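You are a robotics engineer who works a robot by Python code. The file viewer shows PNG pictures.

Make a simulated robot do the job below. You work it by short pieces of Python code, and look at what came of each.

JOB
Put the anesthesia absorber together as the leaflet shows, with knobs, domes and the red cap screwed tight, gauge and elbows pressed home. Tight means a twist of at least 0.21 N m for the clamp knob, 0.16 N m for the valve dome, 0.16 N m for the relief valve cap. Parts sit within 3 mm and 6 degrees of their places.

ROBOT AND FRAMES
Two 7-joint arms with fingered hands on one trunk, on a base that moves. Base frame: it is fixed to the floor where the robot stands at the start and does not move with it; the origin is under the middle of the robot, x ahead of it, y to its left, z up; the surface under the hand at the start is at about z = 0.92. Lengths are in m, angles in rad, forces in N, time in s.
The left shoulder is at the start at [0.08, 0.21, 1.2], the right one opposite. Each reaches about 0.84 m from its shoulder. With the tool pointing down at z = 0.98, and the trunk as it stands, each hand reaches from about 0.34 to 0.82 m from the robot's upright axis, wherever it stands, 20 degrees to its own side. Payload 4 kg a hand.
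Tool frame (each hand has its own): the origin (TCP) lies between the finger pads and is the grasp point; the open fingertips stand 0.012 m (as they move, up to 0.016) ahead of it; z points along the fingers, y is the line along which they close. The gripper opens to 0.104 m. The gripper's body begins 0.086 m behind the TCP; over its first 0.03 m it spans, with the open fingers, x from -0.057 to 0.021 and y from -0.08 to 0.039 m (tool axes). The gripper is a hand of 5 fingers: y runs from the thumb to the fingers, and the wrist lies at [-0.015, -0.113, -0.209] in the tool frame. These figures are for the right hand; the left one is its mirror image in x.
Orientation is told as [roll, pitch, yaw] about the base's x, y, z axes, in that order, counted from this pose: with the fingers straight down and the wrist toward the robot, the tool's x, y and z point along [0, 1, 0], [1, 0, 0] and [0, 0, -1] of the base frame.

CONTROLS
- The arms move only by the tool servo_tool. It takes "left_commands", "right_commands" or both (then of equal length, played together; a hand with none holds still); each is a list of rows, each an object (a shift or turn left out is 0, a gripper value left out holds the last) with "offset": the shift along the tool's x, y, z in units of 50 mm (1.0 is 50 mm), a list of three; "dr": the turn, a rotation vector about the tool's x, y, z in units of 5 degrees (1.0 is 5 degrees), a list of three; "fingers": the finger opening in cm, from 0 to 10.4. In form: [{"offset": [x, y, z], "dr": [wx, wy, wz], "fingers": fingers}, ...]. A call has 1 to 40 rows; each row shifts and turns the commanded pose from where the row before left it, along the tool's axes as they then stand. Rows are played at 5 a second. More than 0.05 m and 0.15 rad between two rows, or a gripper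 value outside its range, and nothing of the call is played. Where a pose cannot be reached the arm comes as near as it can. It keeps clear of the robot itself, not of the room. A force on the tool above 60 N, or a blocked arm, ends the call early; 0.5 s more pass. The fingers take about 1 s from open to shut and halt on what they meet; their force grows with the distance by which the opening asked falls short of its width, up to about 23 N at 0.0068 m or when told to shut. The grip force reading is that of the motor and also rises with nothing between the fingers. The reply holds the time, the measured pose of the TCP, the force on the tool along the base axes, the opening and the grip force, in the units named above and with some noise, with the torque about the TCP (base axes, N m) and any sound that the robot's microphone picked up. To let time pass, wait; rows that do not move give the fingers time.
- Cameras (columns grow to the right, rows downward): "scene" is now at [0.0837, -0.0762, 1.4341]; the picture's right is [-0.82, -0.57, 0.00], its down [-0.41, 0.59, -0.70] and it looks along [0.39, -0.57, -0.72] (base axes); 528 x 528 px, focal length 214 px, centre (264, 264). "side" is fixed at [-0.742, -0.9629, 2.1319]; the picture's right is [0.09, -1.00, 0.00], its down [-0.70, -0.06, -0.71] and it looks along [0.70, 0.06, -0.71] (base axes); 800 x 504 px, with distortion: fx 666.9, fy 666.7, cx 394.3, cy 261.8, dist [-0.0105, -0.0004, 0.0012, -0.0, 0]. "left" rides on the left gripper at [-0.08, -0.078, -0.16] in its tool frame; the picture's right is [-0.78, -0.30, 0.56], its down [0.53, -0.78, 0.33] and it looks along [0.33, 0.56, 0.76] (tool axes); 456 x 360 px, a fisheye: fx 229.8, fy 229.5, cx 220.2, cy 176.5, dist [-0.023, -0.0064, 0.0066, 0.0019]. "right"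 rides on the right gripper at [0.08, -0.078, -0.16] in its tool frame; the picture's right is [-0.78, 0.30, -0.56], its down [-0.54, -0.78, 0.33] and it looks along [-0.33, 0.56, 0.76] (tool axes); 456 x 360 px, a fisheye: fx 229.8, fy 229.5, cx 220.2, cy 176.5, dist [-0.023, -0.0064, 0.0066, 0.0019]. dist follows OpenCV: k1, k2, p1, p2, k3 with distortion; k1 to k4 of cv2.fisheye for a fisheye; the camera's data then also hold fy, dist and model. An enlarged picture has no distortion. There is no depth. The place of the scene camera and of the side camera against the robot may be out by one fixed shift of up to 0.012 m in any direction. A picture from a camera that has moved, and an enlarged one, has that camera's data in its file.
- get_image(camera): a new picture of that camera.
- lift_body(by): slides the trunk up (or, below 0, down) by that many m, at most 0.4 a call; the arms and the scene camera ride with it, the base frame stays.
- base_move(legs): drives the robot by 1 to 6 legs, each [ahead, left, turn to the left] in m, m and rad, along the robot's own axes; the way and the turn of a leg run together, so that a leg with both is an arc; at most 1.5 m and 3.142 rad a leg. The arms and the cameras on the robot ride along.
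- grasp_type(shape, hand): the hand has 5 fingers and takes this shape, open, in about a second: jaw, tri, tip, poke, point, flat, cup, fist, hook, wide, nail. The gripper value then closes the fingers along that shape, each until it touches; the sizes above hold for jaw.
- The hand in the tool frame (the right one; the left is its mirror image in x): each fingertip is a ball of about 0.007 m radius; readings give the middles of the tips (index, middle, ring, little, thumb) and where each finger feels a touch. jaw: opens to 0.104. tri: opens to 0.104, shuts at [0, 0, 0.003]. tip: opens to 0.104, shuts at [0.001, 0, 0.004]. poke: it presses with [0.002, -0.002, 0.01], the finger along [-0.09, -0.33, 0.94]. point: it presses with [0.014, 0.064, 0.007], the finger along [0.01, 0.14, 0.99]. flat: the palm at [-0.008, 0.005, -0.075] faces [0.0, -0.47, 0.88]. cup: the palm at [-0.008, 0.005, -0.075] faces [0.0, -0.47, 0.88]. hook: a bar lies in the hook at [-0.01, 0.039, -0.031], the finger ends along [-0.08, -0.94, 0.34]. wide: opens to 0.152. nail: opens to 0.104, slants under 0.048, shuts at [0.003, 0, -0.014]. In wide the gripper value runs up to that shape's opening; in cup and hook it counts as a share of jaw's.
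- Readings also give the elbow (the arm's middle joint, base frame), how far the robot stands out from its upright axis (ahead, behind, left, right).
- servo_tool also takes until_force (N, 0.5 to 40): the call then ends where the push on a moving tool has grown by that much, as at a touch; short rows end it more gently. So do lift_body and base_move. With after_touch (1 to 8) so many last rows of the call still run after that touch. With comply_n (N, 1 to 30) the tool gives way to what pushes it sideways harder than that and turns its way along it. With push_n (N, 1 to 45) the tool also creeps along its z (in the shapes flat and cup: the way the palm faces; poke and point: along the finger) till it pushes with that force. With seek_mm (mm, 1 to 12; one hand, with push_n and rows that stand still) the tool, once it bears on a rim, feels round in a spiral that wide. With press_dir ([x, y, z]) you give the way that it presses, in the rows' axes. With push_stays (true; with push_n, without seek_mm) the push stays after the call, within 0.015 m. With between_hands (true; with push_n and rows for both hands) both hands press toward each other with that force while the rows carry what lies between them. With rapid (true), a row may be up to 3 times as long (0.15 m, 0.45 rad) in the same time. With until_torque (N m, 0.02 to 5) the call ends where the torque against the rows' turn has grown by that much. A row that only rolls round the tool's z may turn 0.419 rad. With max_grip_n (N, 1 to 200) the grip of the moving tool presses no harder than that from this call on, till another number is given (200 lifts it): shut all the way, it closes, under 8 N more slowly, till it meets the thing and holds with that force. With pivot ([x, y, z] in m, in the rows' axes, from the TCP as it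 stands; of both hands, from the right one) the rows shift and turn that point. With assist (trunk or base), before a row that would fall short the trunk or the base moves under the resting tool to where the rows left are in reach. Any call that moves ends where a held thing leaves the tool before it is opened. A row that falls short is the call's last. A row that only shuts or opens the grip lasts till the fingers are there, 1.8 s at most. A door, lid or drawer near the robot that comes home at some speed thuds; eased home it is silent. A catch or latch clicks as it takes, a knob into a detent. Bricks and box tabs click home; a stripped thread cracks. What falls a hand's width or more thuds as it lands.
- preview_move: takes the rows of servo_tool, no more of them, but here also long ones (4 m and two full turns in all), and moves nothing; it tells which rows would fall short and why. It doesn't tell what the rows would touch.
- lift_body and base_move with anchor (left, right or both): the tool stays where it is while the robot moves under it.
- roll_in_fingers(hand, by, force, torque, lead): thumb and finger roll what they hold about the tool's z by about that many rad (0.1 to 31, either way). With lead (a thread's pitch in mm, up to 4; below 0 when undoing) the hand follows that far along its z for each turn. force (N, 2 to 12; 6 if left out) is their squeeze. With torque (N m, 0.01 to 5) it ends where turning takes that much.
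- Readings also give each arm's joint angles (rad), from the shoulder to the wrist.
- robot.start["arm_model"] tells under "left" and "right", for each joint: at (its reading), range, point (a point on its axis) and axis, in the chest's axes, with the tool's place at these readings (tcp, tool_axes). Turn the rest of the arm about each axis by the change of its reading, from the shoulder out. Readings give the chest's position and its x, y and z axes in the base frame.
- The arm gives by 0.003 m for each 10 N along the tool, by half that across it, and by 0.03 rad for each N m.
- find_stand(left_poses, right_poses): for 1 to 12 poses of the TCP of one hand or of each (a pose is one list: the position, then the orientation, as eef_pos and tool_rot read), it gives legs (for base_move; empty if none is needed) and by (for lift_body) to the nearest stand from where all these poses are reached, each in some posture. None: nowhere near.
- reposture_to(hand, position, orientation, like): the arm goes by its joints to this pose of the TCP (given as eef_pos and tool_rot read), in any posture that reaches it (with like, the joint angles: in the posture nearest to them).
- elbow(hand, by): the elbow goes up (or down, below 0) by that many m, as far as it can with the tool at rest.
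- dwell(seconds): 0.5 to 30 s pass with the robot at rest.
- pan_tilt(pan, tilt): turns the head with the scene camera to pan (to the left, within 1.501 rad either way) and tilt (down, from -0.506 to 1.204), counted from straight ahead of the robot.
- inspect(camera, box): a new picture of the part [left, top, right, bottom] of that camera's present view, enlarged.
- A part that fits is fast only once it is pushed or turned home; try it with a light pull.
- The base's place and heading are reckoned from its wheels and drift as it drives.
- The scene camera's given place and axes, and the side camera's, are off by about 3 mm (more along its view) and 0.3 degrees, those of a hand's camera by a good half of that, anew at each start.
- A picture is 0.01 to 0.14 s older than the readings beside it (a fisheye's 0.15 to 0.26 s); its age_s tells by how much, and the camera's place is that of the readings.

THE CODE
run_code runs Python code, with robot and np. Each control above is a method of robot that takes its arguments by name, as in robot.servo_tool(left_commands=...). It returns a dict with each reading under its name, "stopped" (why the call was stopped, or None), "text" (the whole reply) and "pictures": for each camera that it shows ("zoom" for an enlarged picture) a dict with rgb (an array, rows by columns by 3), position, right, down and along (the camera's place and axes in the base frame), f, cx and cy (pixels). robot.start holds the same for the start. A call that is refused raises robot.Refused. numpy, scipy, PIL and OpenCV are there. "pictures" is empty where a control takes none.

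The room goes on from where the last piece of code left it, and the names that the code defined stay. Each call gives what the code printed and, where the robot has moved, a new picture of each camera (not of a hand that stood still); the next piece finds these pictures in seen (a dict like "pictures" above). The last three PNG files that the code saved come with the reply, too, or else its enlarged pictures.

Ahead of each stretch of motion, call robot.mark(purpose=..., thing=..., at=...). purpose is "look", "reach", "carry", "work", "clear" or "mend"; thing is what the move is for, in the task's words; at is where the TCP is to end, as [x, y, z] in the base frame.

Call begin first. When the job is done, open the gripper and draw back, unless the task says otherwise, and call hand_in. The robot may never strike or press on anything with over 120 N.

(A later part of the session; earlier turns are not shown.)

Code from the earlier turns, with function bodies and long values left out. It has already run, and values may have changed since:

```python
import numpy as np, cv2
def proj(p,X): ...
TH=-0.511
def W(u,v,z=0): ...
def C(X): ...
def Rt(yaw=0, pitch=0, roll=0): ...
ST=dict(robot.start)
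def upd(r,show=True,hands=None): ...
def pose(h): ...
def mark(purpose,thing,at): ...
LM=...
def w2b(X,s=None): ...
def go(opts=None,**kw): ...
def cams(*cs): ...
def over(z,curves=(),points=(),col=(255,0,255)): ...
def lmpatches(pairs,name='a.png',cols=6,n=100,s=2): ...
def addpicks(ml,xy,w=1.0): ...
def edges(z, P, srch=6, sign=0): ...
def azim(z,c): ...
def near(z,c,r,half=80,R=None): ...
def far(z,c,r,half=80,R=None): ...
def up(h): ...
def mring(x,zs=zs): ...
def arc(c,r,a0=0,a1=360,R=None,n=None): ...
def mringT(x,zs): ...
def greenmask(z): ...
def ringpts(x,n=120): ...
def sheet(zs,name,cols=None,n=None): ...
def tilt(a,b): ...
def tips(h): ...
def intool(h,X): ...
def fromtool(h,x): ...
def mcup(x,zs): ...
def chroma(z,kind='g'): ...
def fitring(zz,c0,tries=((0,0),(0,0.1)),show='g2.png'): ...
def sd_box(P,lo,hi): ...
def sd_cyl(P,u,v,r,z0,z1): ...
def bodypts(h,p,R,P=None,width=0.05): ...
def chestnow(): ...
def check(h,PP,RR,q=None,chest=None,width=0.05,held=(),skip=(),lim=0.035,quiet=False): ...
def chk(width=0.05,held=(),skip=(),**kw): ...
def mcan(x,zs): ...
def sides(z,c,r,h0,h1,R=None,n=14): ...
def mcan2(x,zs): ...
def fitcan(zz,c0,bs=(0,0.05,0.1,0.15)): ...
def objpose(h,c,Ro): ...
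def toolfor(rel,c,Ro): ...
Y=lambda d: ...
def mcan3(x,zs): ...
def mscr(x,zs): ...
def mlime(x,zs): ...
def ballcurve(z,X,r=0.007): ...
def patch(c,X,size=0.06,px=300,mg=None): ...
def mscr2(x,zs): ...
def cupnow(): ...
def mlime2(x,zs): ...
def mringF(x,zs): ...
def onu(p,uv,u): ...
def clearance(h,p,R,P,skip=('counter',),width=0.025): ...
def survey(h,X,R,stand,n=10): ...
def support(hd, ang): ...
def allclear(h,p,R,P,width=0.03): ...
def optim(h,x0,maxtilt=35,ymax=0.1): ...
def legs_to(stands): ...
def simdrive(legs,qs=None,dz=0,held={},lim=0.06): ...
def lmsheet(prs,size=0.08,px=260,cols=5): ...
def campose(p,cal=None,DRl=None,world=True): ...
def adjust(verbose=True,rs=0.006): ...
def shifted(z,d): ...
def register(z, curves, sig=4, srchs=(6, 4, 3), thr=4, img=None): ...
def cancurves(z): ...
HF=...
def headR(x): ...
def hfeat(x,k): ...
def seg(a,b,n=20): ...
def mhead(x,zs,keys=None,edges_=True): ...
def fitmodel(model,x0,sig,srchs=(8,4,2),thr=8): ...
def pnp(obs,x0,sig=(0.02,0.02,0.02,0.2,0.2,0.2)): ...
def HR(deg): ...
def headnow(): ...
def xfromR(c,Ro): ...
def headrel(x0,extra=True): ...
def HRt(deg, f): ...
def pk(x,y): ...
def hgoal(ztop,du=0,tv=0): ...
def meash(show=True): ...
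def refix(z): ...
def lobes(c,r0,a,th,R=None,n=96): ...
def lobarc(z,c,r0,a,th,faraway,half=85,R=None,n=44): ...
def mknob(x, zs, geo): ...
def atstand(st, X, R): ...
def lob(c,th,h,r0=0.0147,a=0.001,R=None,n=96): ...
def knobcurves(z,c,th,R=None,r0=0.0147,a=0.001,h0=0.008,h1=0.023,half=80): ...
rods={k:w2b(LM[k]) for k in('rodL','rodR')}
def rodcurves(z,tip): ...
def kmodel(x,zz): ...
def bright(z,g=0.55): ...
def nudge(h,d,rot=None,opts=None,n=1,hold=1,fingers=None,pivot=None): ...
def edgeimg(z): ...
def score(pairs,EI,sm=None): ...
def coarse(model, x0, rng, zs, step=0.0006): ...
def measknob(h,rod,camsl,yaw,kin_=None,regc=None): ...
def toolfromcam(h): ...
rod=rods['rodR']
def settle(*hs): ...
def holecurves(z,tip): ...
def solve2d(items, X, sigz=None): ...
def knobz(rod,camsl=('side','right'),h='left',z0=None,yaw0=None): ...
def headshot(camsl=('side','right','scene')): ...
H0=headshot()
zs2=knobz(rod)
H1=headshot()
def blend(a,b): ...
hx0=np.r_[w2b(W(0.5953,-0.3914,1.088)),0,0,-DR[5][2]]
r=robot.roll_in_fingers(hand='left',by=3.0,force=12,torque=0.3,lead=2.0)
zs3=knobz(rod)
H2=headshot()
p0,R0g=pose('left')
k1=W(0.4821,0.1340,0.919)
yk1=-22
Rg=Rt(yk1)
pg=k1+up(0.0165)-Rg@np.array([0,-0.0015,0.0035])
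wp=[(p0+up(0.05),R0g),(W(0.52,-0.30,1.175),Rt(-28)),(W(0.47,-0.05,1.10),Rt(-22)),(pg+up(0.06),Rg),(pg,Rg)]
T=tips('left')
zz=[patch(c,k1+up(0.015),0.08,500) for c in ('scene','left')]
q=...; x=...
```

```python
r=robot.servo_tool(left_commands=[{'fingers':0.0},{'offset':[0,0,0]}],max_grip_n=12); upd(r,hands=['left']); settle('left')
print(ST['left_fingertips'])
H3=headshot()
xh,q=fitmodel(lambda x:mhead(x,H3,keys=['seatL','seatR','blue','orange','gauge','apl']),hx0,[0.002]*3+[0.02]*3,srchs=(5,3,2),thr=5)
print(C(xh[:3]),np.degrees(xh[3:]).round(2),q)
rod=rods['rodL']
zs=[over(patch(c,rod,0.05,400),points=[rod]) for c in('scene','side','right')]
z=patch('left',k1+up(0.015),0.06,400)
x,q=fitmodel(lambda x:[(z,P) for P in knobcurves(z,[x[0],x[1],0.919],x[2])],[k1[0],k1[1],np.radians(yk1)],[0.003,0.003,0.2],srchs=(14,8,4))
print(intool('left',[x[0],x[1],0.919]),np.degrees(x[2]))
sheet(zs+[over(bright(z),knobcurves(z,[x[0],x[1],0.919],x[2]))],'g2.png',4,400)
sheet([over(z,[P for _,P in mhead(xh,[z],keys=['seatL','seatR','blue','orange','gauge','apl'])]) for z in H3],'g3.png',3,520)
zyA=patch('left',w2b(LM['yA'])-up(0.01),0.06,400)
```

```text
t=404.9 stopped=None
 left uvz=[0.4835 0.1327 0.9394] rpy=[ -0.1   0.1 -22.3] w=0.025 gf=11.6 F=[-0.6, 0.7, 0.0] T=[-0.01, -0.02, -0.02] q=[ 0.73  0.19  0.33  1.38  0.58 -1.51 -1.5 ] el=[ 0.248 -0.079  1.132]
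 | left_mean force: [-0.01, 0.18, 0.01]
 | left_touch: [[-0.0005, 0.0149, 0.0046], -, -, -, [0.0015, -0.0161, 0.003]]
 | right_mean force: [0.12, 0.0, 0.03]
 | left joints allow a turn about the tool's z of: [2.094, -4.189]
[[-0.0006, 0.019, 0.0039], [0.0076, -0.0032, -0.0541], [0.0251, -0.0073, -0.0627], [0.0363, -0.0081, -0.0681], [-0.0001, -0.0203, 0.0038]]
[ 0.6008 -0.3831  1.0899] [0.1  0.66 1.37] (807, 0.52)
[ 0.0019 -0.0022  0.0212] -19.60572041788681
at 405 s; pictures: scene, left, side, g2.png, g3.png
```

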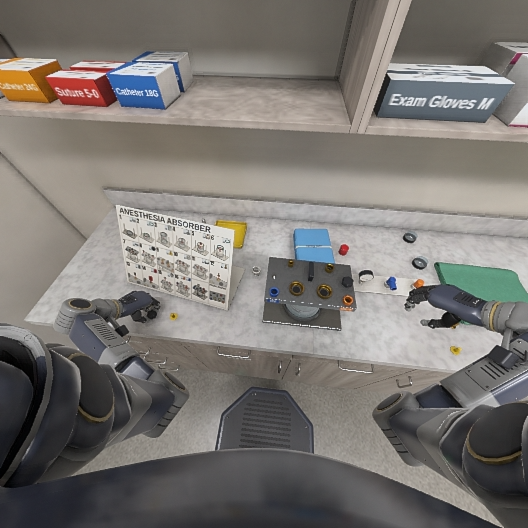

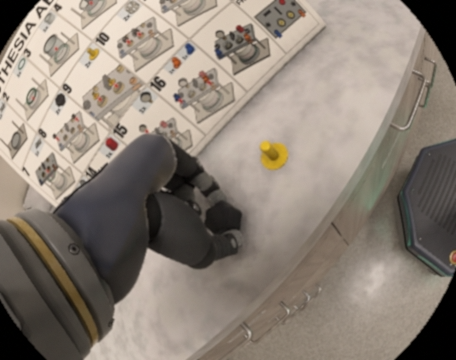

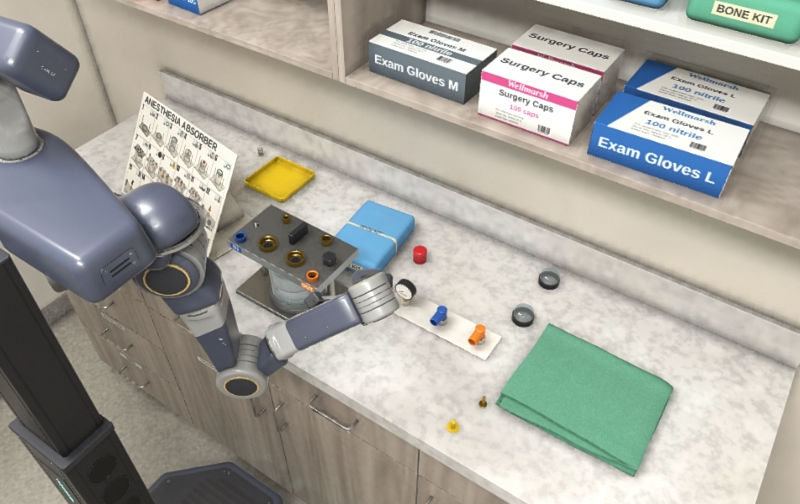

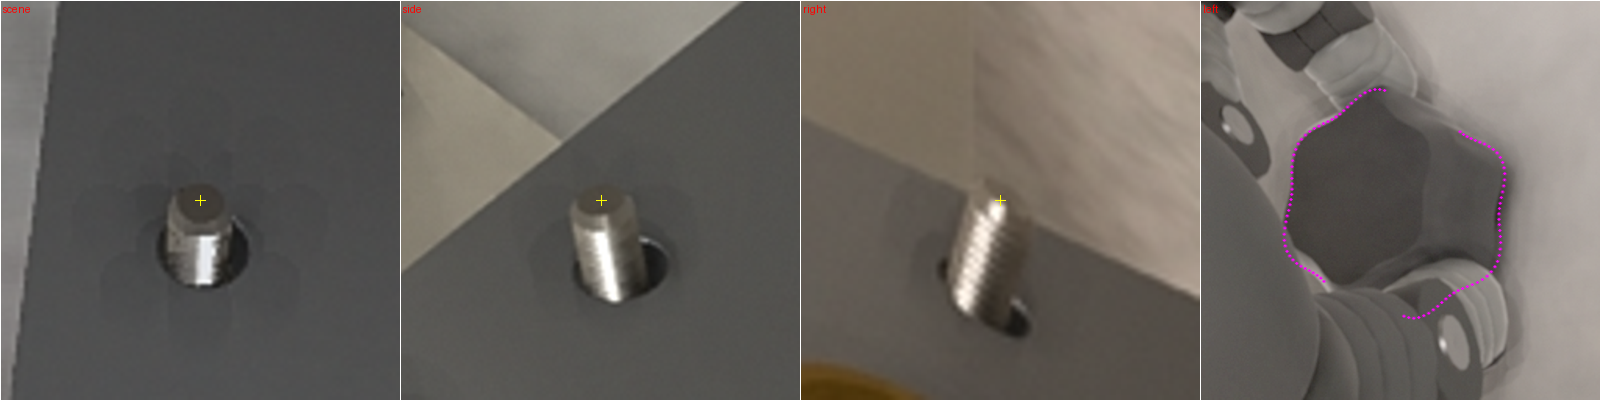

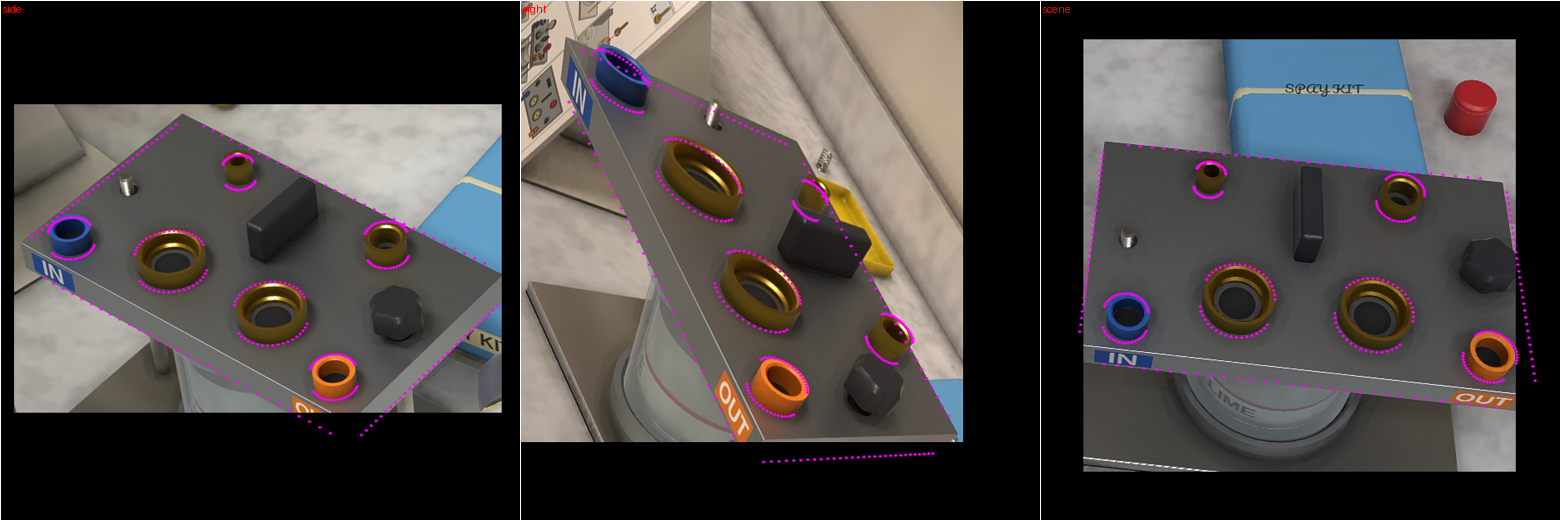

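```python
p0,R0g=pose('left')
Rk=Rt(-25); kin=np.array([0.0013,-0.0018,0.0205])
pk_=rod+up(0.004)-Rk@kin
wp=[(p0+up(0.06),R0g),(W(0.48,-0.08,1.14),Rt(-23)),(pk_+up(0.03)+W(-0.015,0.025),Rk),(pk_,Rk)]
chk(left=wp,width=0.03,held=[([0,0,0.008],0.015)])
mark('carry','clamp knob',pk_-up(0.013))
go(left=wp,v=0.04,hold=2); settle('left')
cams()
kb=fromtool('left',kin); print(C(kb-rod)*1000)
zs=[patch(c,rod+up(0.006),0.065,400) for c in ('scene','left','side','right')]
sheet([over(over(bright(z),knobcurves(z,kb,np.radians(-23),half=85)),[arc(rod-up(0.0),0.003)]+sides(z,rod,0.004,-0.012,-0.002),col=(0,255,0)) for z in zs],'g2.png',4,400)
```

```text
left rows 16 ikerr 0.0000 q_end [-0.13  0.39 -0.35  1.87  0.11 -1.58  0.07] elbow [ 0.307 -0.1    1.144] q6min -1.82 {('counter', 'finger'): (0.009, 0), ('counter', 'thumb'): (0.009, 0), ('counter', 'held'): (-0.002, 0), ('rodL', 'held'): (0.0, 16), ('head', 'held'): (0.006, 16), ('rodL', 'finger'): (0.018, 16), ('rodL', 'thumb'): (0.016, 16), ('head', 'finger'): (0.017, 16), ('head', 'thumb'): (0.017, 16)}
t=409.5 stopped=None
 left uvz=[ 0.5993 -0.2761  1.1299] rpy=[ -0.2   0.2 -24.6] w=0.0256 gf=12.0 F=[0.6, 0.4, 0.2] T=[0.01, -0.01, -0.02] q=[-0.08  0.37 -0.4   1.87  0.13 -1.57  0.08] el=[ 0.304 -0.095  1.142]
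 | left_mean force: [0.02, -0.25, -0.29]
 | left_touch: [[0.0002, 0.0152, 0.0036], -, -, -, [0.0001, -0.015, 0.003]]
 | right_mean force: [0.25, 0.01, 0.03]
 | left joints allow a turn about the tool's z of: [3.491, -3.316]
   left err uvz mm [1.6 0.4 0.6] deg [-0.11  0.3   0.36]
[2.9786 1.4069 3.7257]
at 409 s; pictures: scene, left, side, g2.png
```

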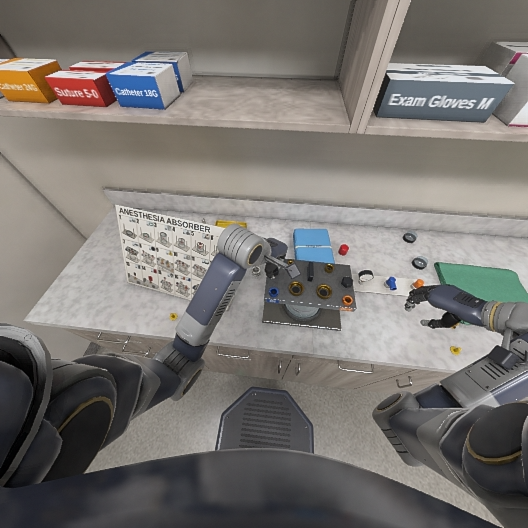

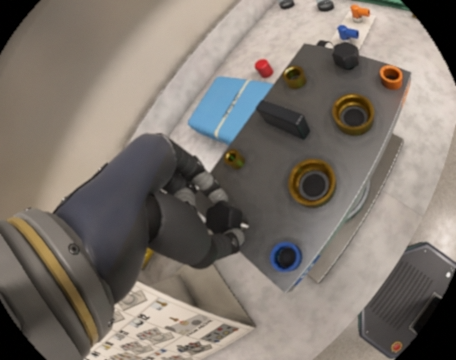

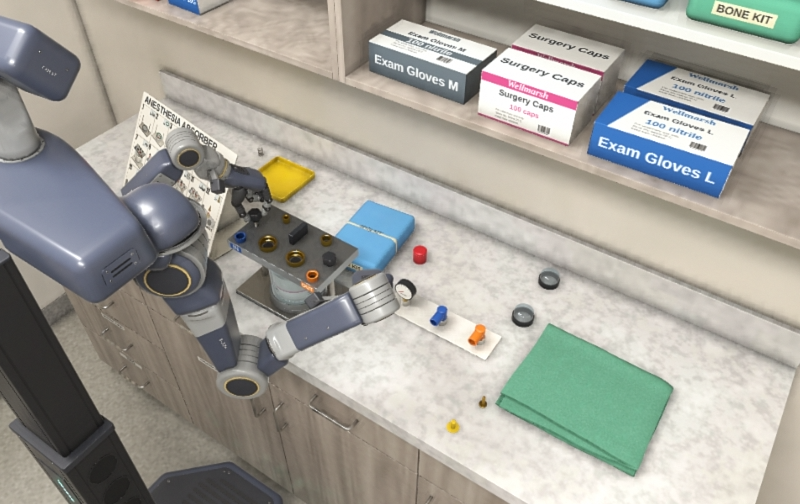

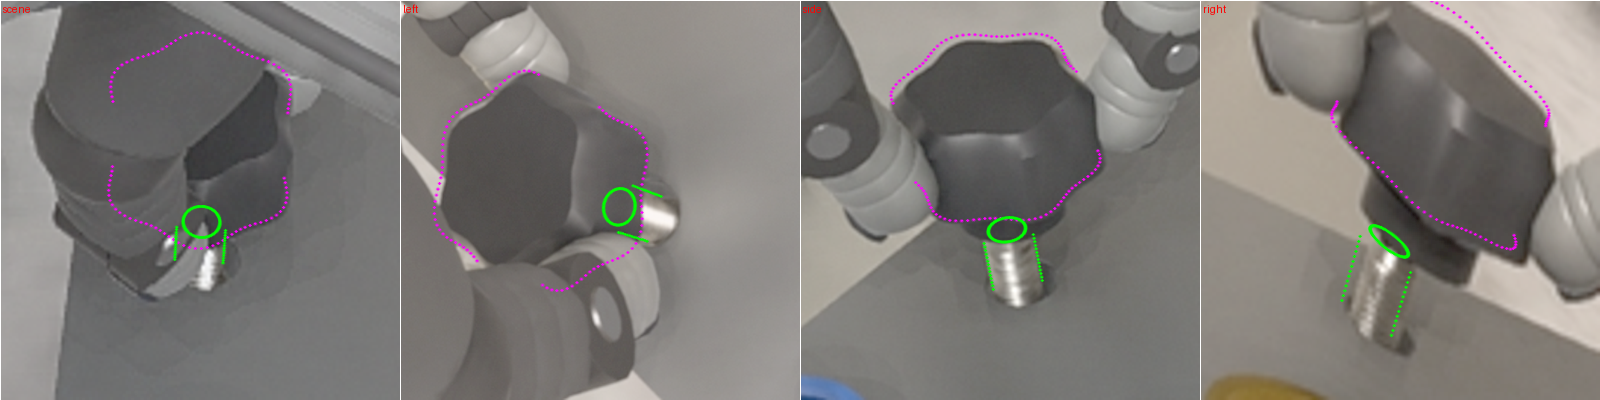

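```python
p,R=pose('left')
rows=[{'offset':list(R.T@W(-0.0031,-0.0013,-0.0005)/0.05)},{'offset':list(R.T@up(-0.001)/0.05)}]+[{'offset':list(R.T@up(-0.002)/0.05)} for _ in range(8)]
r=robot.servo_tool(left_commands=rows,until_force=3); upd(r,hands=['left']); settle('left')
print(C(fromtool('left',kin)-rod)*1000)
cams()
kb=fromtool('left',kin)
zs=[patch(c,rod+up(0.0),0.065,520) for c in ('left','side','right')]
sheet([over(over(bright(z),knobcurves(z,kb,np.radians(-23),half=85)),[arc(rod-up(0.0172),0.005)],col=(0,255,0)) for z in zs[:3]],'g2.png',3,520)
```

```text
t=412.0 stopped=stopped in row 10 (left hand): the force on the tool changed by as much as was asked; the commanded pose now lies on the row's line, as far along as the tool got
 left uvz=[ 0.5963 -0.2774  1.1166] rpy=[ -0.2   0.2 -24.6] w=0.0263 gf=12.6 F=[0.4, -2.2, 0.2] T=[-0.02, -0.01, 0.02] q=[-0.08  0.34 -0.41  1.87  0.11 -1.53  0.07] el=[ 0.295 -0.095  1.14 ]
 | left_touch: [[-0.0001, 0.0139, 0.0043], -, -, -, [-0.0006, -0.0164, 0.002]]
 | left joints allow a turn about the tool's z of: [3.491, -1.222]
[-1.5123 -0.1939 -8.4743]
at 412 s; pictures: scene, left, side, g2.png
```

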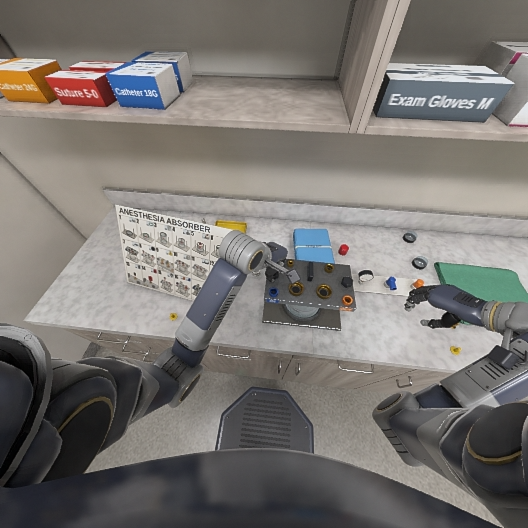

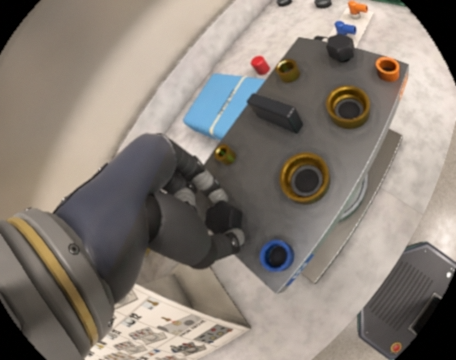

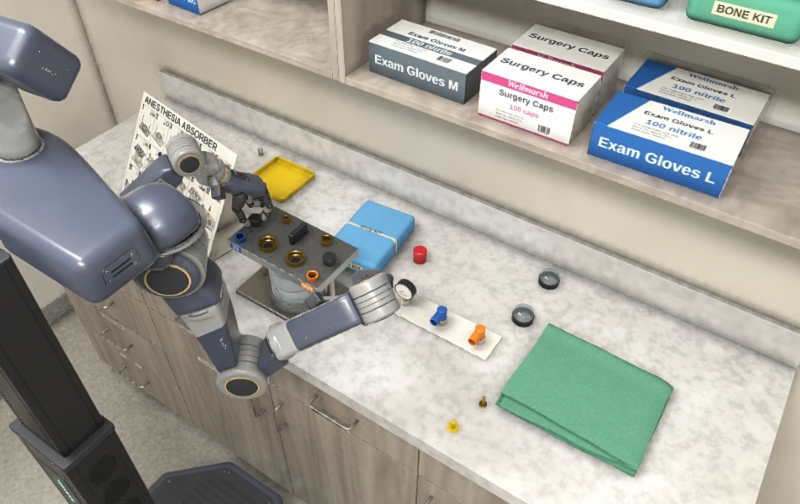

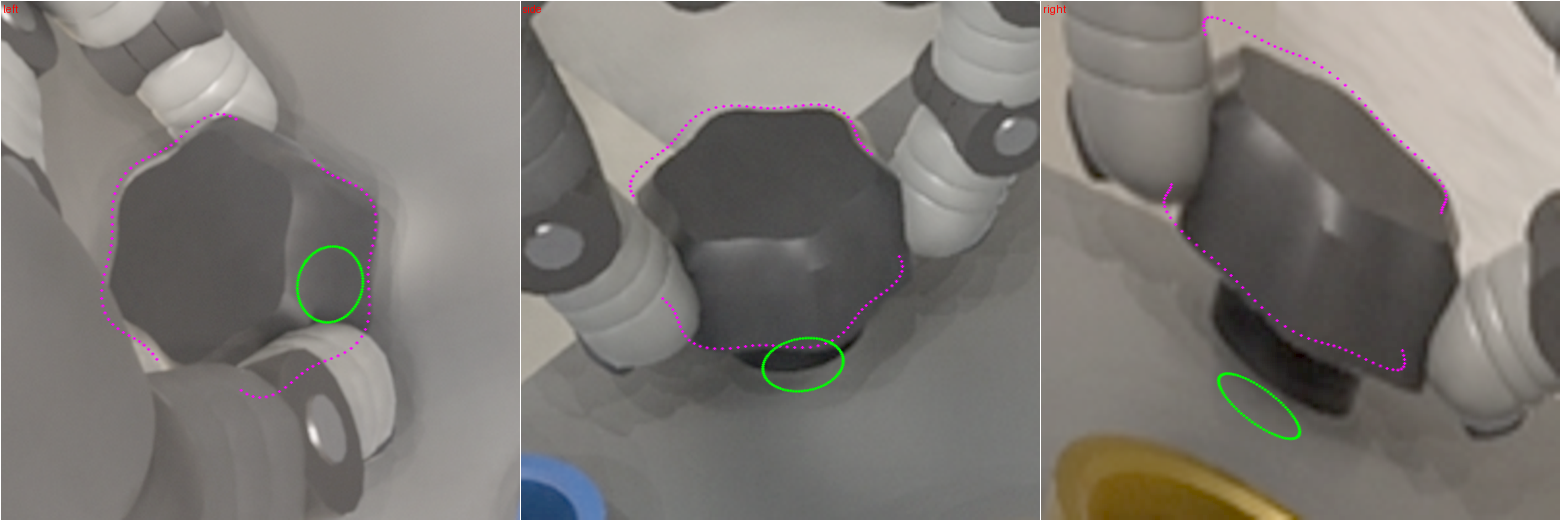

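```python
mark('work','clamp knob',pose('left')[0]-up(0.006))
zs0=knobz(rod)
r=robot.roll_in_fingers(hand='left',by=18,force=6,torque=0.08,lead=2.0); upd(r,hands=['left']); settle('left')
zs1=knobz(rod)
sheet(zs0+zs1,'g2.png',3,520)
H4=headshot()
xh,q=fitmodel(lambda x:mhead(x,H4,keys=['seatL','seatR','blue','orange','apl']),hx0,[0.002]*3+[0.02]*3,srchs=(5,3,2),thr=5)
print(C(xh[:3]),np.degrees(xh[3:]).round(2),q)
sheet([blend(a,b) for a,b in zip(H3,H4)],'g3.png',3,520)
```

```text
t=449.9 stopped=the twist at the wrist rose to the torque asked for
 left uvz=[ 0.5965 -0.2769  1.113 ] rpy=[ -0.2   0.2 -24.6] w=0.0308 gf=0.1 F=[0.1, 0.1, -0.2] T=[0.01, 0.04, 0.02] q=[-0.08  0.32 -0.41  1.86  0.11 -1.52  0.07] el=[ 0.293 -0.093  1.143]
 | fingers rolled: 12.549
 | strokes: 19
[ 0.6008 -0.3829  1.0892] [0.18 1.09 1.37] (782, 0.54)
at 450 s; pictures: scene, left, side, g2.png, g3.png
```

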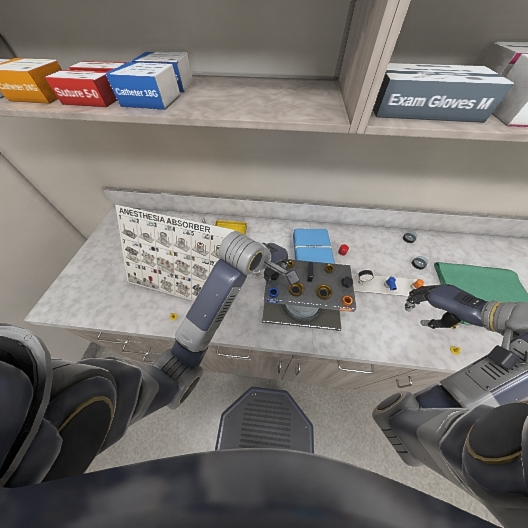

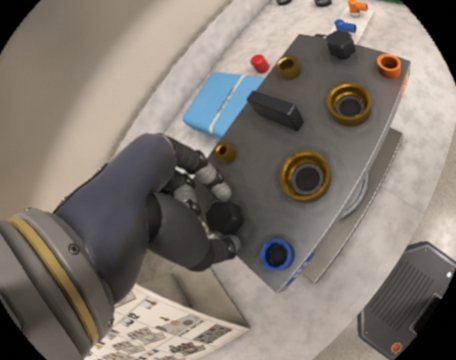

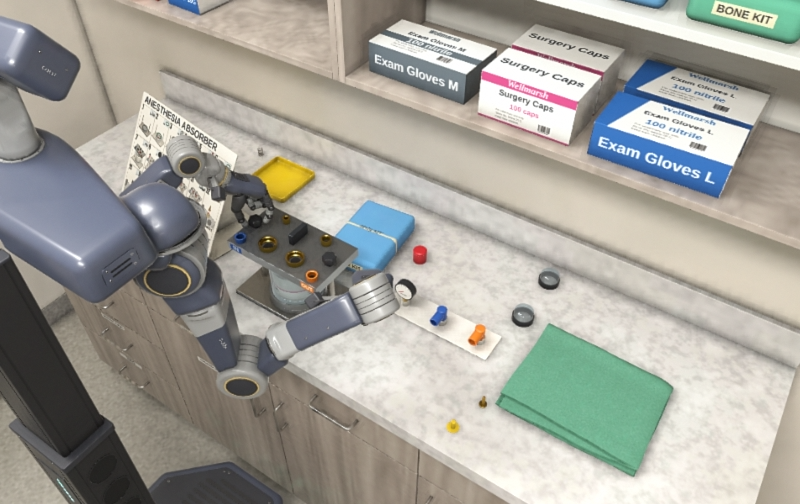

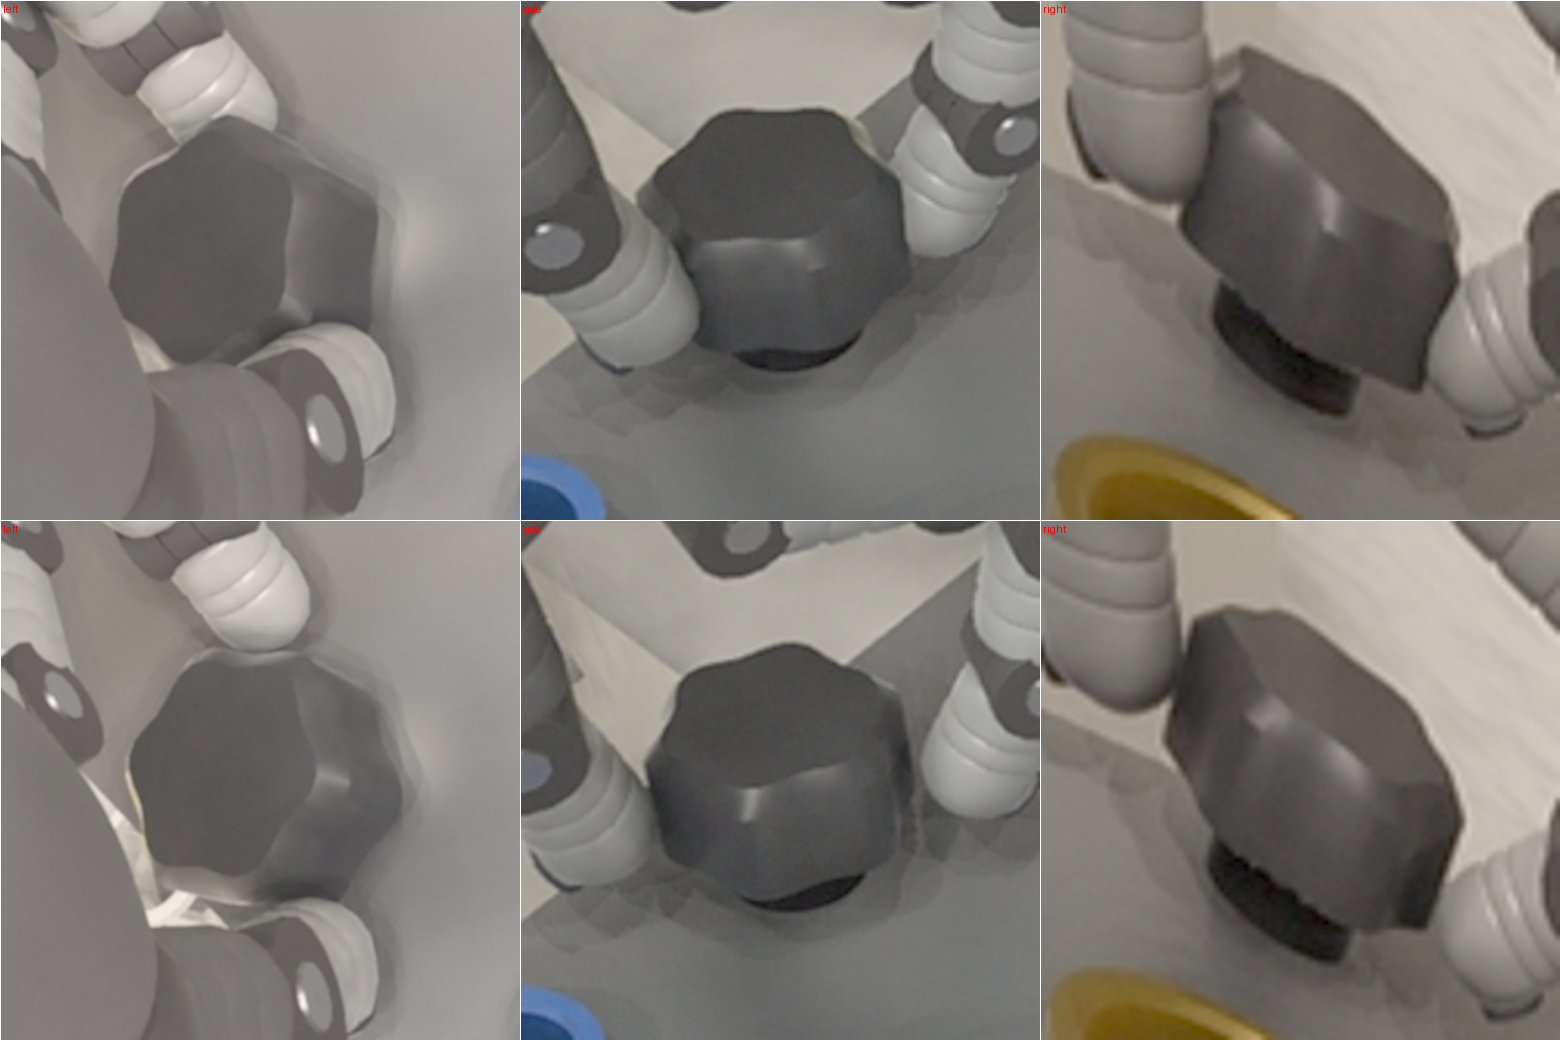

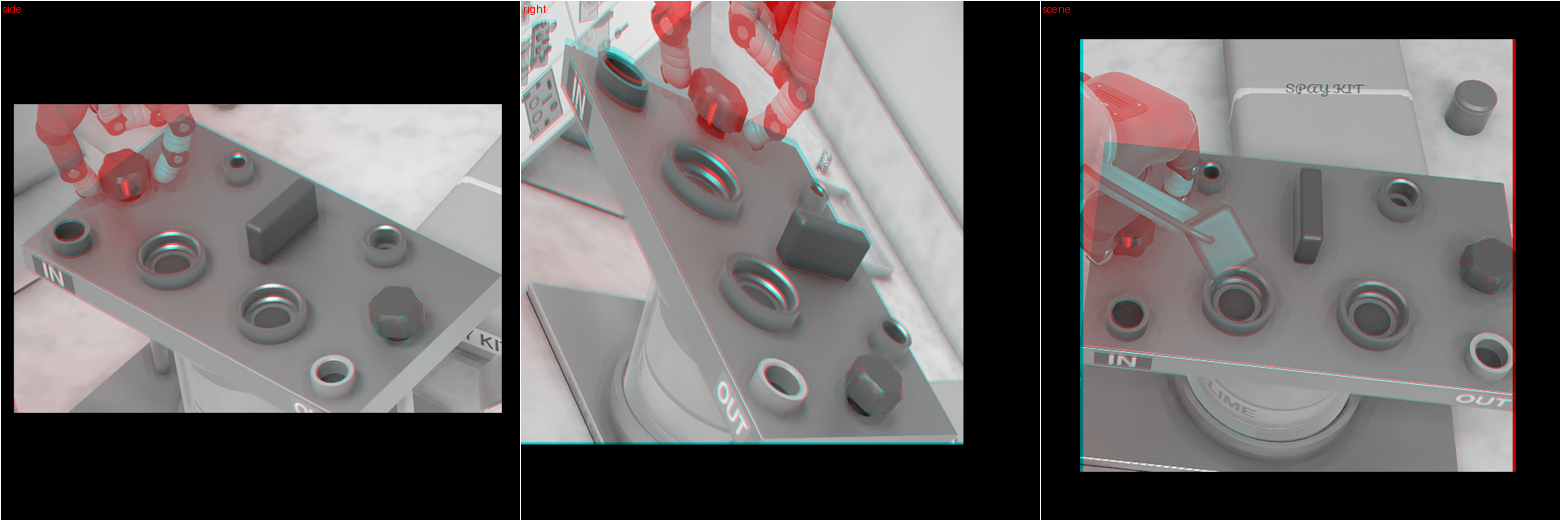

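```python
def shiftat(a,b,X,n=22):
    ua=proj(a,X);ub=proj(b,X)
    ga=cv2.cvtColor(bright(a)['rgb'],cv2.COLOR_RGB2GRAY).astype(np.float32); gb=cv2.cvtColor(bright(b)['rgb'],cv2.COLOR_RGB2GRAY).astype(np.float32)
    A=cv2.getRectSubPix(ga,(2*n,2*n),tuple(map(float,ua))); B=cv2.getRectSubPix(gb,(2*n,2*n),tuple(map(float,ub)))
    M=np.eye(2,3,dtype=np.float32)
    try: cc,M=cv2.findTransformECC(A,B,M,cv2.MOTION_TRANSLATION,(cv2.TERM_CRITERIA_EPS|cv2.TERM_CRITERIA_COUNT,100,1e-5),None,3)
    except Exception as e: return np.array([np.nan,np.nan]),0
    return M[:,2].astype(float),cc
def headmove(Ha,Hb,keys=('blue','seatL','seatR','orange','gauge','apl'),ci=(0,2)):
    A=[];b=[]
    for i in ci:
        for k in keys:
            X=hfeat(hx0,k)-up(0.004); d,cc=shiftat(Ha[i],Hb[i],X,n=int(HF[k][3]*1600+4))
            if cc<0.9: continue
            J=[]
            for j in range(6):
                y=hx0.copy(); y[j]+=1e-3 if j<3 else np.radians(1); J.append(proj(Ha[i],hfeat(y,k)-up(0.004))-proj(Ha[i],X))
            A.append(np.array(J).T); b.append(d)
    A=np.vstack(A);b=np.concatenate(b); s=np.linalg.lstsq(np.r_[A,0.1*np.eye(6)],np.r_[b,np.zeros(6)],rcond=None)[0]
    print(len(b)//2,'duvz',C(s[:3]).round(2),'tilt/yaw',s[3:].round(2),'rms',np.sqrt(np.mean((A@s-b)**2)).round(2),'dzL %.2f dzR %.2f'%(s[2]+np.radians(s[3])*108,s[2]-np.radians(s[3])*108))
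for Hb in (H1,H2,H3,H4): headmove(H0,Hb,ci=(0,))
for Hb in (H1,H3,H4): headmove(H0,Hb,ci=(0,2))
zz=[bright(patch(c,rods['rodR'],0.065,520)) for c in ('side','right')]
sheet([zs3[1],zs3[2]]+zz,'g2.png',2,520)
sheet([patch(c,w2b(W(0.55,-0.40,1.06)),0.2,520) for c in ('side','right','scene')],'g3.png',3,520)
```

```text
4 duvz [ 1.06 -0.14  0.4 ] tilt/yaw [ 0.44 -0.14 -0.02] rms 0.03 dzL 1.24 dzR -0.43
5 duvz [-45.98 -62.61  69.69] tilt/yaw [-4.84  1.85 -5.63] rms 3.88 dzL 60.56 dzR 78.82
4 duvz [1.7  0.32 1.02] tilt/yaw [ 1.49 -0.25 -0.01] rms 0.07 dzL 3.82 dzR -1.79
4 duvz [ 0.86  0.   -0.03] tilt/yaw [ 0.62  0.2  -0.31] rms 0.08 dzL 1.14 dzR -1.20
9 duvz [-0.71  0.1  -3.01] tilt/yaw [0.06 3.62 0.45] rms 1.63 dzL -2.90 dzR -3.11
6 duvz [ 1.23 -0.19  1.37] tilt/yaw [ 1.43  0.03 -0.04] rms 0.11 dzL 4.07 dzR -1.32
6 duvz [ 0.63 -0.25  0.2 ] tilt/yaw [ 0.61  0.24 -0.35] rms 0.1 dzL 1.34 dzR -0.94
at 450 s; pictures: g2.png, g3.png
```

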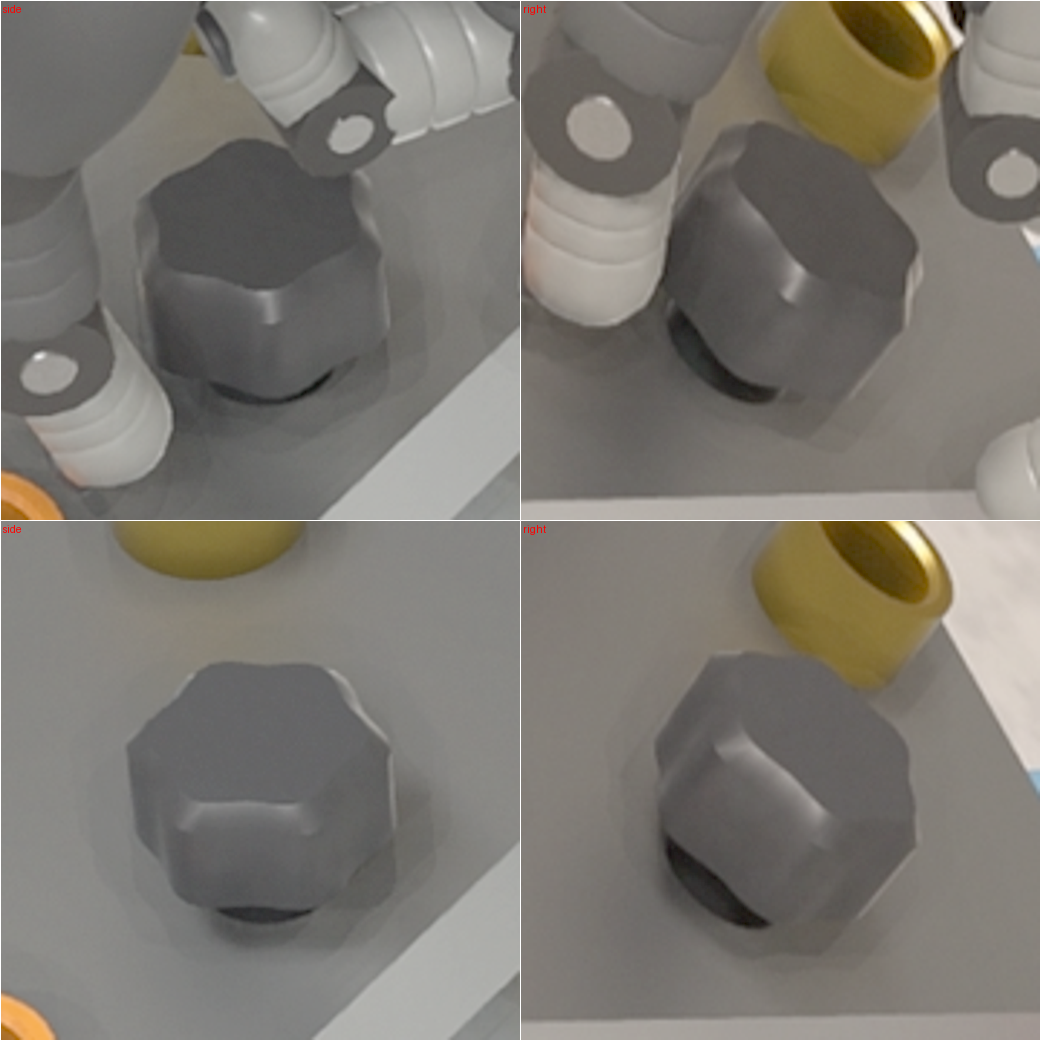

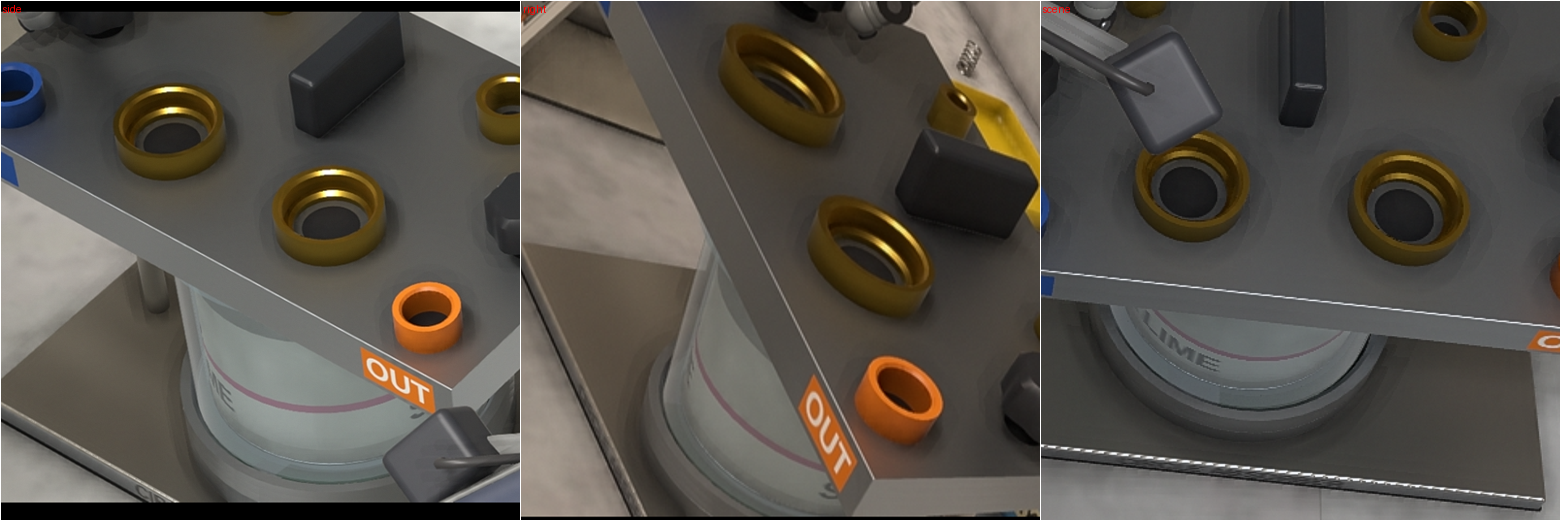

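```python
def fitlobes(rod,camsl,zb,h=None):
    cams(*camsl); zs=[bright(patch(c,rod,0.06,480)) for c in camsl]; EI={id(z):edgeimg(z) for z in zs}
    def model(x): return [(z,P) for z in zs for P in knobcurves(z,x[:3],x[3],half=88,h1=0.0225,r0=0.0145)]
    best=[]
    for th in np.radians(np.arange(-60,0,6)):
        x,q=fitmodel(model,np.r_[rod[:2],zb,th],[0.001,0.001,0.001,0.1],srchs=(8,4),thr=4); best.append((score(model(x),EI),tuple(x)))
    best.sort(reverse=True); x=np.array(best[0][1]); print('knob',C(x[:3]),'groove yaw %.1f'%np.degrees(x[3]),[(round(s),round(np.degrees(y[3]))) for s,y in best[:5]])
    return x,[over(z,knobcurves(z,x[:3],x[3],half=88,h1=0.0225,r0=0.0145)) for z in zs]
xL,oL=fitlobes(rods['rodL'],('left','side'),1.0905)
xR,oR=fitlobes(rods['rodR'],('side','scene','right'),1.0875)
sheet(oL+oR,'g2.png',3,480)
p,R=pose('left'); print(intool('left',xL[:3]))
for y1 in (40,-100):
    ys=np.linspace(-24.6,y1,12); PP=[xL[:3]+up(0.02) for y in ys]; RR=[Rt(y) for y in ys]
    check('left',PP,RR,width=0.03,skip=('head','rodL'),lim=0.05)
p,R=pose('right')
for y0,y1 in((40,-60),(40,100)):
    ys=np.linspace(y0,y1,12); PP=[xR[:3]+up(0.02) for y in ys]; RR=[Rt(y) for y in ys]
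    check('right',PP,RR,width=0.03,skip=('head','rodR'),lim=0.05)
```

```text
knob [ 0.5953 -0.2758  1.0922] groove yaw -59.1 [(160, -59), (157, -55), (156, -54), (154, -1), (143, -3)]
knob [ 0.6027 -0.4902  1.0884] groove yaw -24.5 [(188, -24), (188, -25), (188, -24), (174, -20), (171, -32)]
[ 0.0003 -0.001   0.0204]
left rows 11 ikerr 0.0000 q_end [-0.43  0.52 -0.41  1.61 -0.48 -1.97  1.24] elbow [ 0.339 -0.143  1.161] q6min -1.97 {('canister', 'finger'): (0.044, 0), ('canister', 'thumb'): (0.044, 11)}
left rows 11 ikerr 0.0000 q_end [ 0.07  0.67 -0.42  1.38  0.94 -1.81 -1.18] elbow [ 0.382 -0.072  1.183] q6min -1.81 {('canister', 'finger'): (0.039, 6), ('fin', 'knuckle'): (0.047, 11)}
right rows 11 ikerr 0.0000 q_end [-0.05  0.37 -0.35  1.79 -0.57 -2.    1.19] elbow [ 0.321 -0.518  1.144] q6min -2.00 {('canister', 'finger'): (0.04, 0), ('canister', 'thumb'): (0.038, 11)}
right rows 11 ikerr 0.0000 q_end [ 0.54  0.65 -0.46  1.41  1.01 -2.01 -1.43] elbow [ 0.372 -0.606  1.181] q6min -2.01 {('canister', 'finger'): (0.037, 10), ('fin', 'knuckle'): (0.049, 11)}
at 450 s; pictures: g2.png
```

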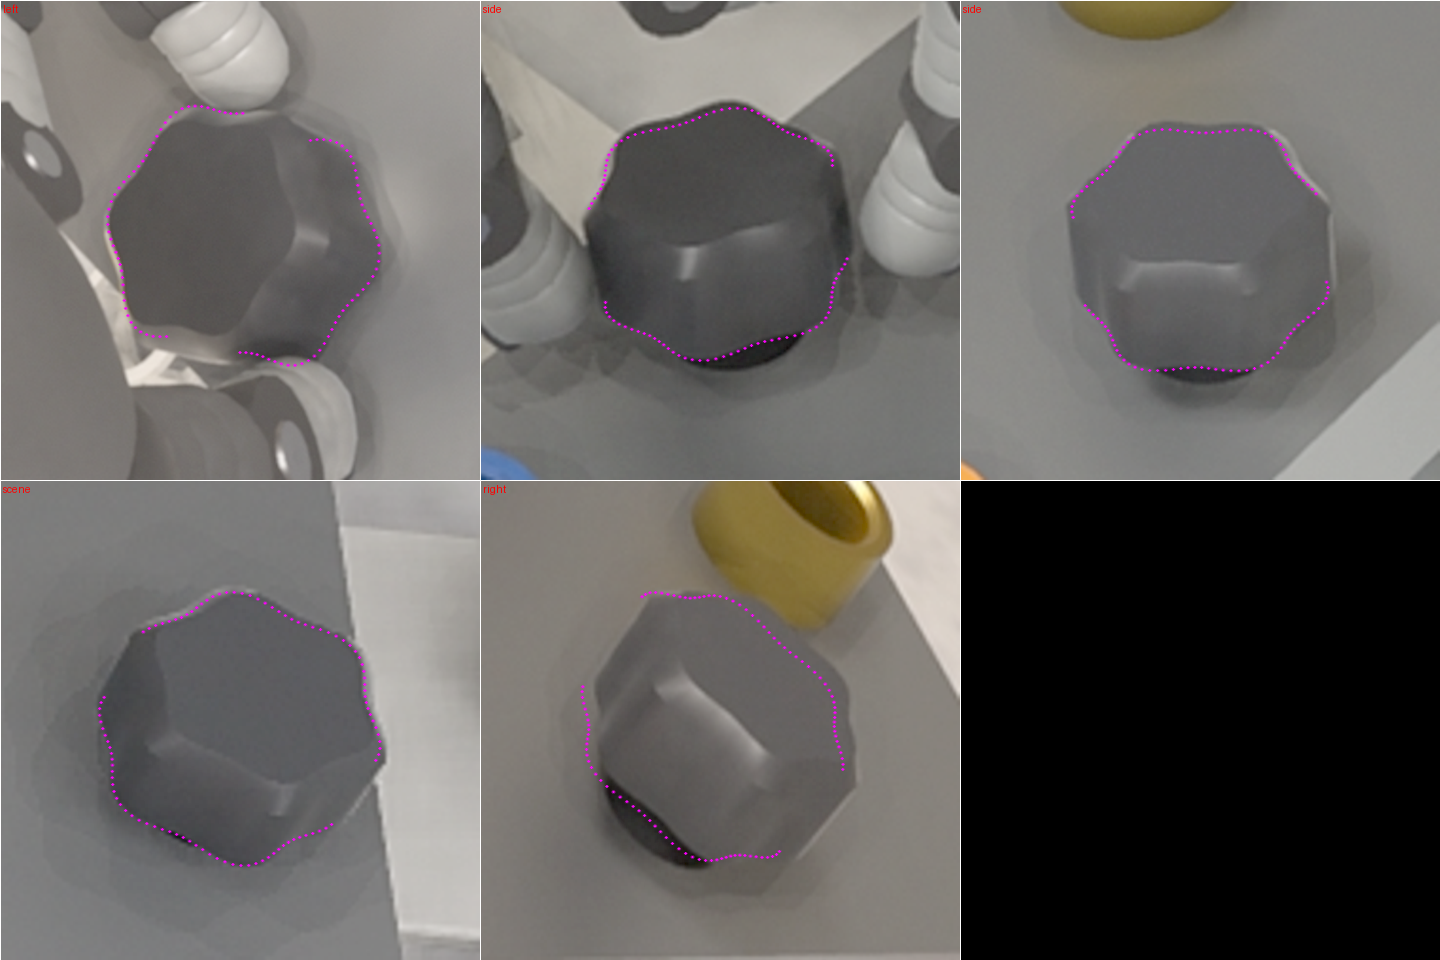

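```python
def yawof(h): return np.degrees(ST[h+'_tool_rot'][2]-TH)
def twist(h,axis,deg,torque,step=0.1,lead=0.002,hold=2,**o):
    # clockwise turn about the vertical through axis
    p,R=pose(h); n=int(np.ceil(np.radians(abs(deg))/step)); a=np.radians(deg)/n
    pv_=R.T@(np.r_[axis[:2],p[2]]-p); dz=R.T@up(-1.0)
    rows=[{'offset':[float(x) for x in dz*lead*a/2/np.pi/0.05],'dr':[float(x) for x in dz*a/np.radians(5)]} for _ in range(n)]+[{'offset':[0,0,0]} for _ in range(hold)]
    y0=yawof(h); kw=dict(o)
    if torque: kw['until_torque']=torque
    r=robot.servo_tool(**{h+'_commands':rows},pivot=[float(x) for x in pv_],**kw); upd(r,hands=[h]); print('  turned %.1f'%(y0-yawof(h))); return r
def shut(h,n=200,f=0.0):
    r=robot.servo_tool(**{h+'_commands':[{'fingers':f},{'offset':[0,0,0]}]},max_grip_n=n); upd(r,hands=[h]); return r
aL=np.r_[(xL[:2]+rods['rodL'][:2])/2,0]; aL=np.r_[fromtool('left',[0.0003,-0.001,0])[:2],0]
Rg=Rt(2); pg=aL+up(1.1095)-Rg@np.array([0,-0.001,0])
mark('work','clamp knob',pg)
go(left=[(pg,Rg)],fingers=4.0,w=0.15); 
shut('left'); settle('left'); print(ST['left_fingertips'])
r=twist('left',aL,100,0.3,step=0.1); settle('left')
H5=headshot(); headmove(H0,H5,ci=(0,2)); headmove(H0,H5,ci=(0,))
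zz=[bright(patch(c,rods[k],0.065,400)) for k in ('rodL','rodR') for c in ('side','right')]
sheet(zz,'g2.png',4,400)
```

```text
t=451.5 stopped=None
 left uvz=[ 0.5961 -0.2758  1.109 ] rpy=[-0.1 -0.1  2.1] w=0.039 gf=0.0 F=[-0.5, -0.7, 0.3] T=[0.03, -0.01, 0.04] q=[-0.22  0.34 -0.44  1.84 -0.25 -1.61  0.6 ] el=[ 0.295 -0.108  1.142]
 | left joints allow a turn about the tool's z of: [4.014, -2.967]
   left err uvz mm [-0.4 -0.  -0.5] deg [-0.05 -0.12  0.12]
t=453.0 stopped=None
 left uvz=[ 0.5962 -0.2757  1.108 ] rpy=[-0.1 -0.1  2.1] w=0.0265 gf=23.1 F=[-0.3, 0.7, -0.3] T=[-0.02, 0.0, 0.11] q=[-0.22  0.34 -0.44  1.84 -0.25 -1.61  0.6 ] el=[ 0.295 -0.108  1.142]
 | left_mean force: [0.07, -0.42, -0.08]
 | left_touch: [[-0.0024, 0.0162, 0.0037], -, -, -, [-0.0003, -0.015, 0.0032]]
 | right_mean force: [-0.1, -0.16, 0.12]
 | left joints allow a turn about the tool's z of: [4.014, -2.967]
[[-0.0044, 0.019, 0.0043], [0.0091, -0.0042, -0.0533], [0.0252, -0.0071, -0.0606], [0.036, -0.007, -0.0675], [-0.0013, -0.0199, 0.003]]
t=457.1 stopped=None
 left uvz=[ 0.5947 -0.2751  1.1086] rpy=[ -0.1  -0.2 -98. ] w=0.0237 gf=23.0 F=[2.5, 3.3, -0.4] T=[0.02, -0.03, 0.13] q=[ 0.07  0.63 -0.4   1.41  0.91 -1.8  -1.17] el=[ 0.375 -0.075  1.176]
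 | left_mean force: [2.54, 4.18, -0.15]
 | left_touch: [[-0.0024, 0.0137, 0.0033], -, -, -, [-0.0023, -0.0164, 0.0028]]
 | right_mean force: [-0.07, -0.13, -0.13]
 | left joints allow a turn about the tool's z of: [2.269, -4.712]
  turned 100.2
5 duvz [ 0.62 -0.25  0.02] tilt/yaw [ 0.59  0.18 -0.31] rms 0.08 dzL 1.13 dzR -1.09
4 duvz [ 0.76 -0.09 -0.15] tilt/yaw [ 0.61  0.15 -0.31] rms 0.08 dzL 0.99 dzR -1.29
at 457 s; pictures: scene, left, side, g2.png
```

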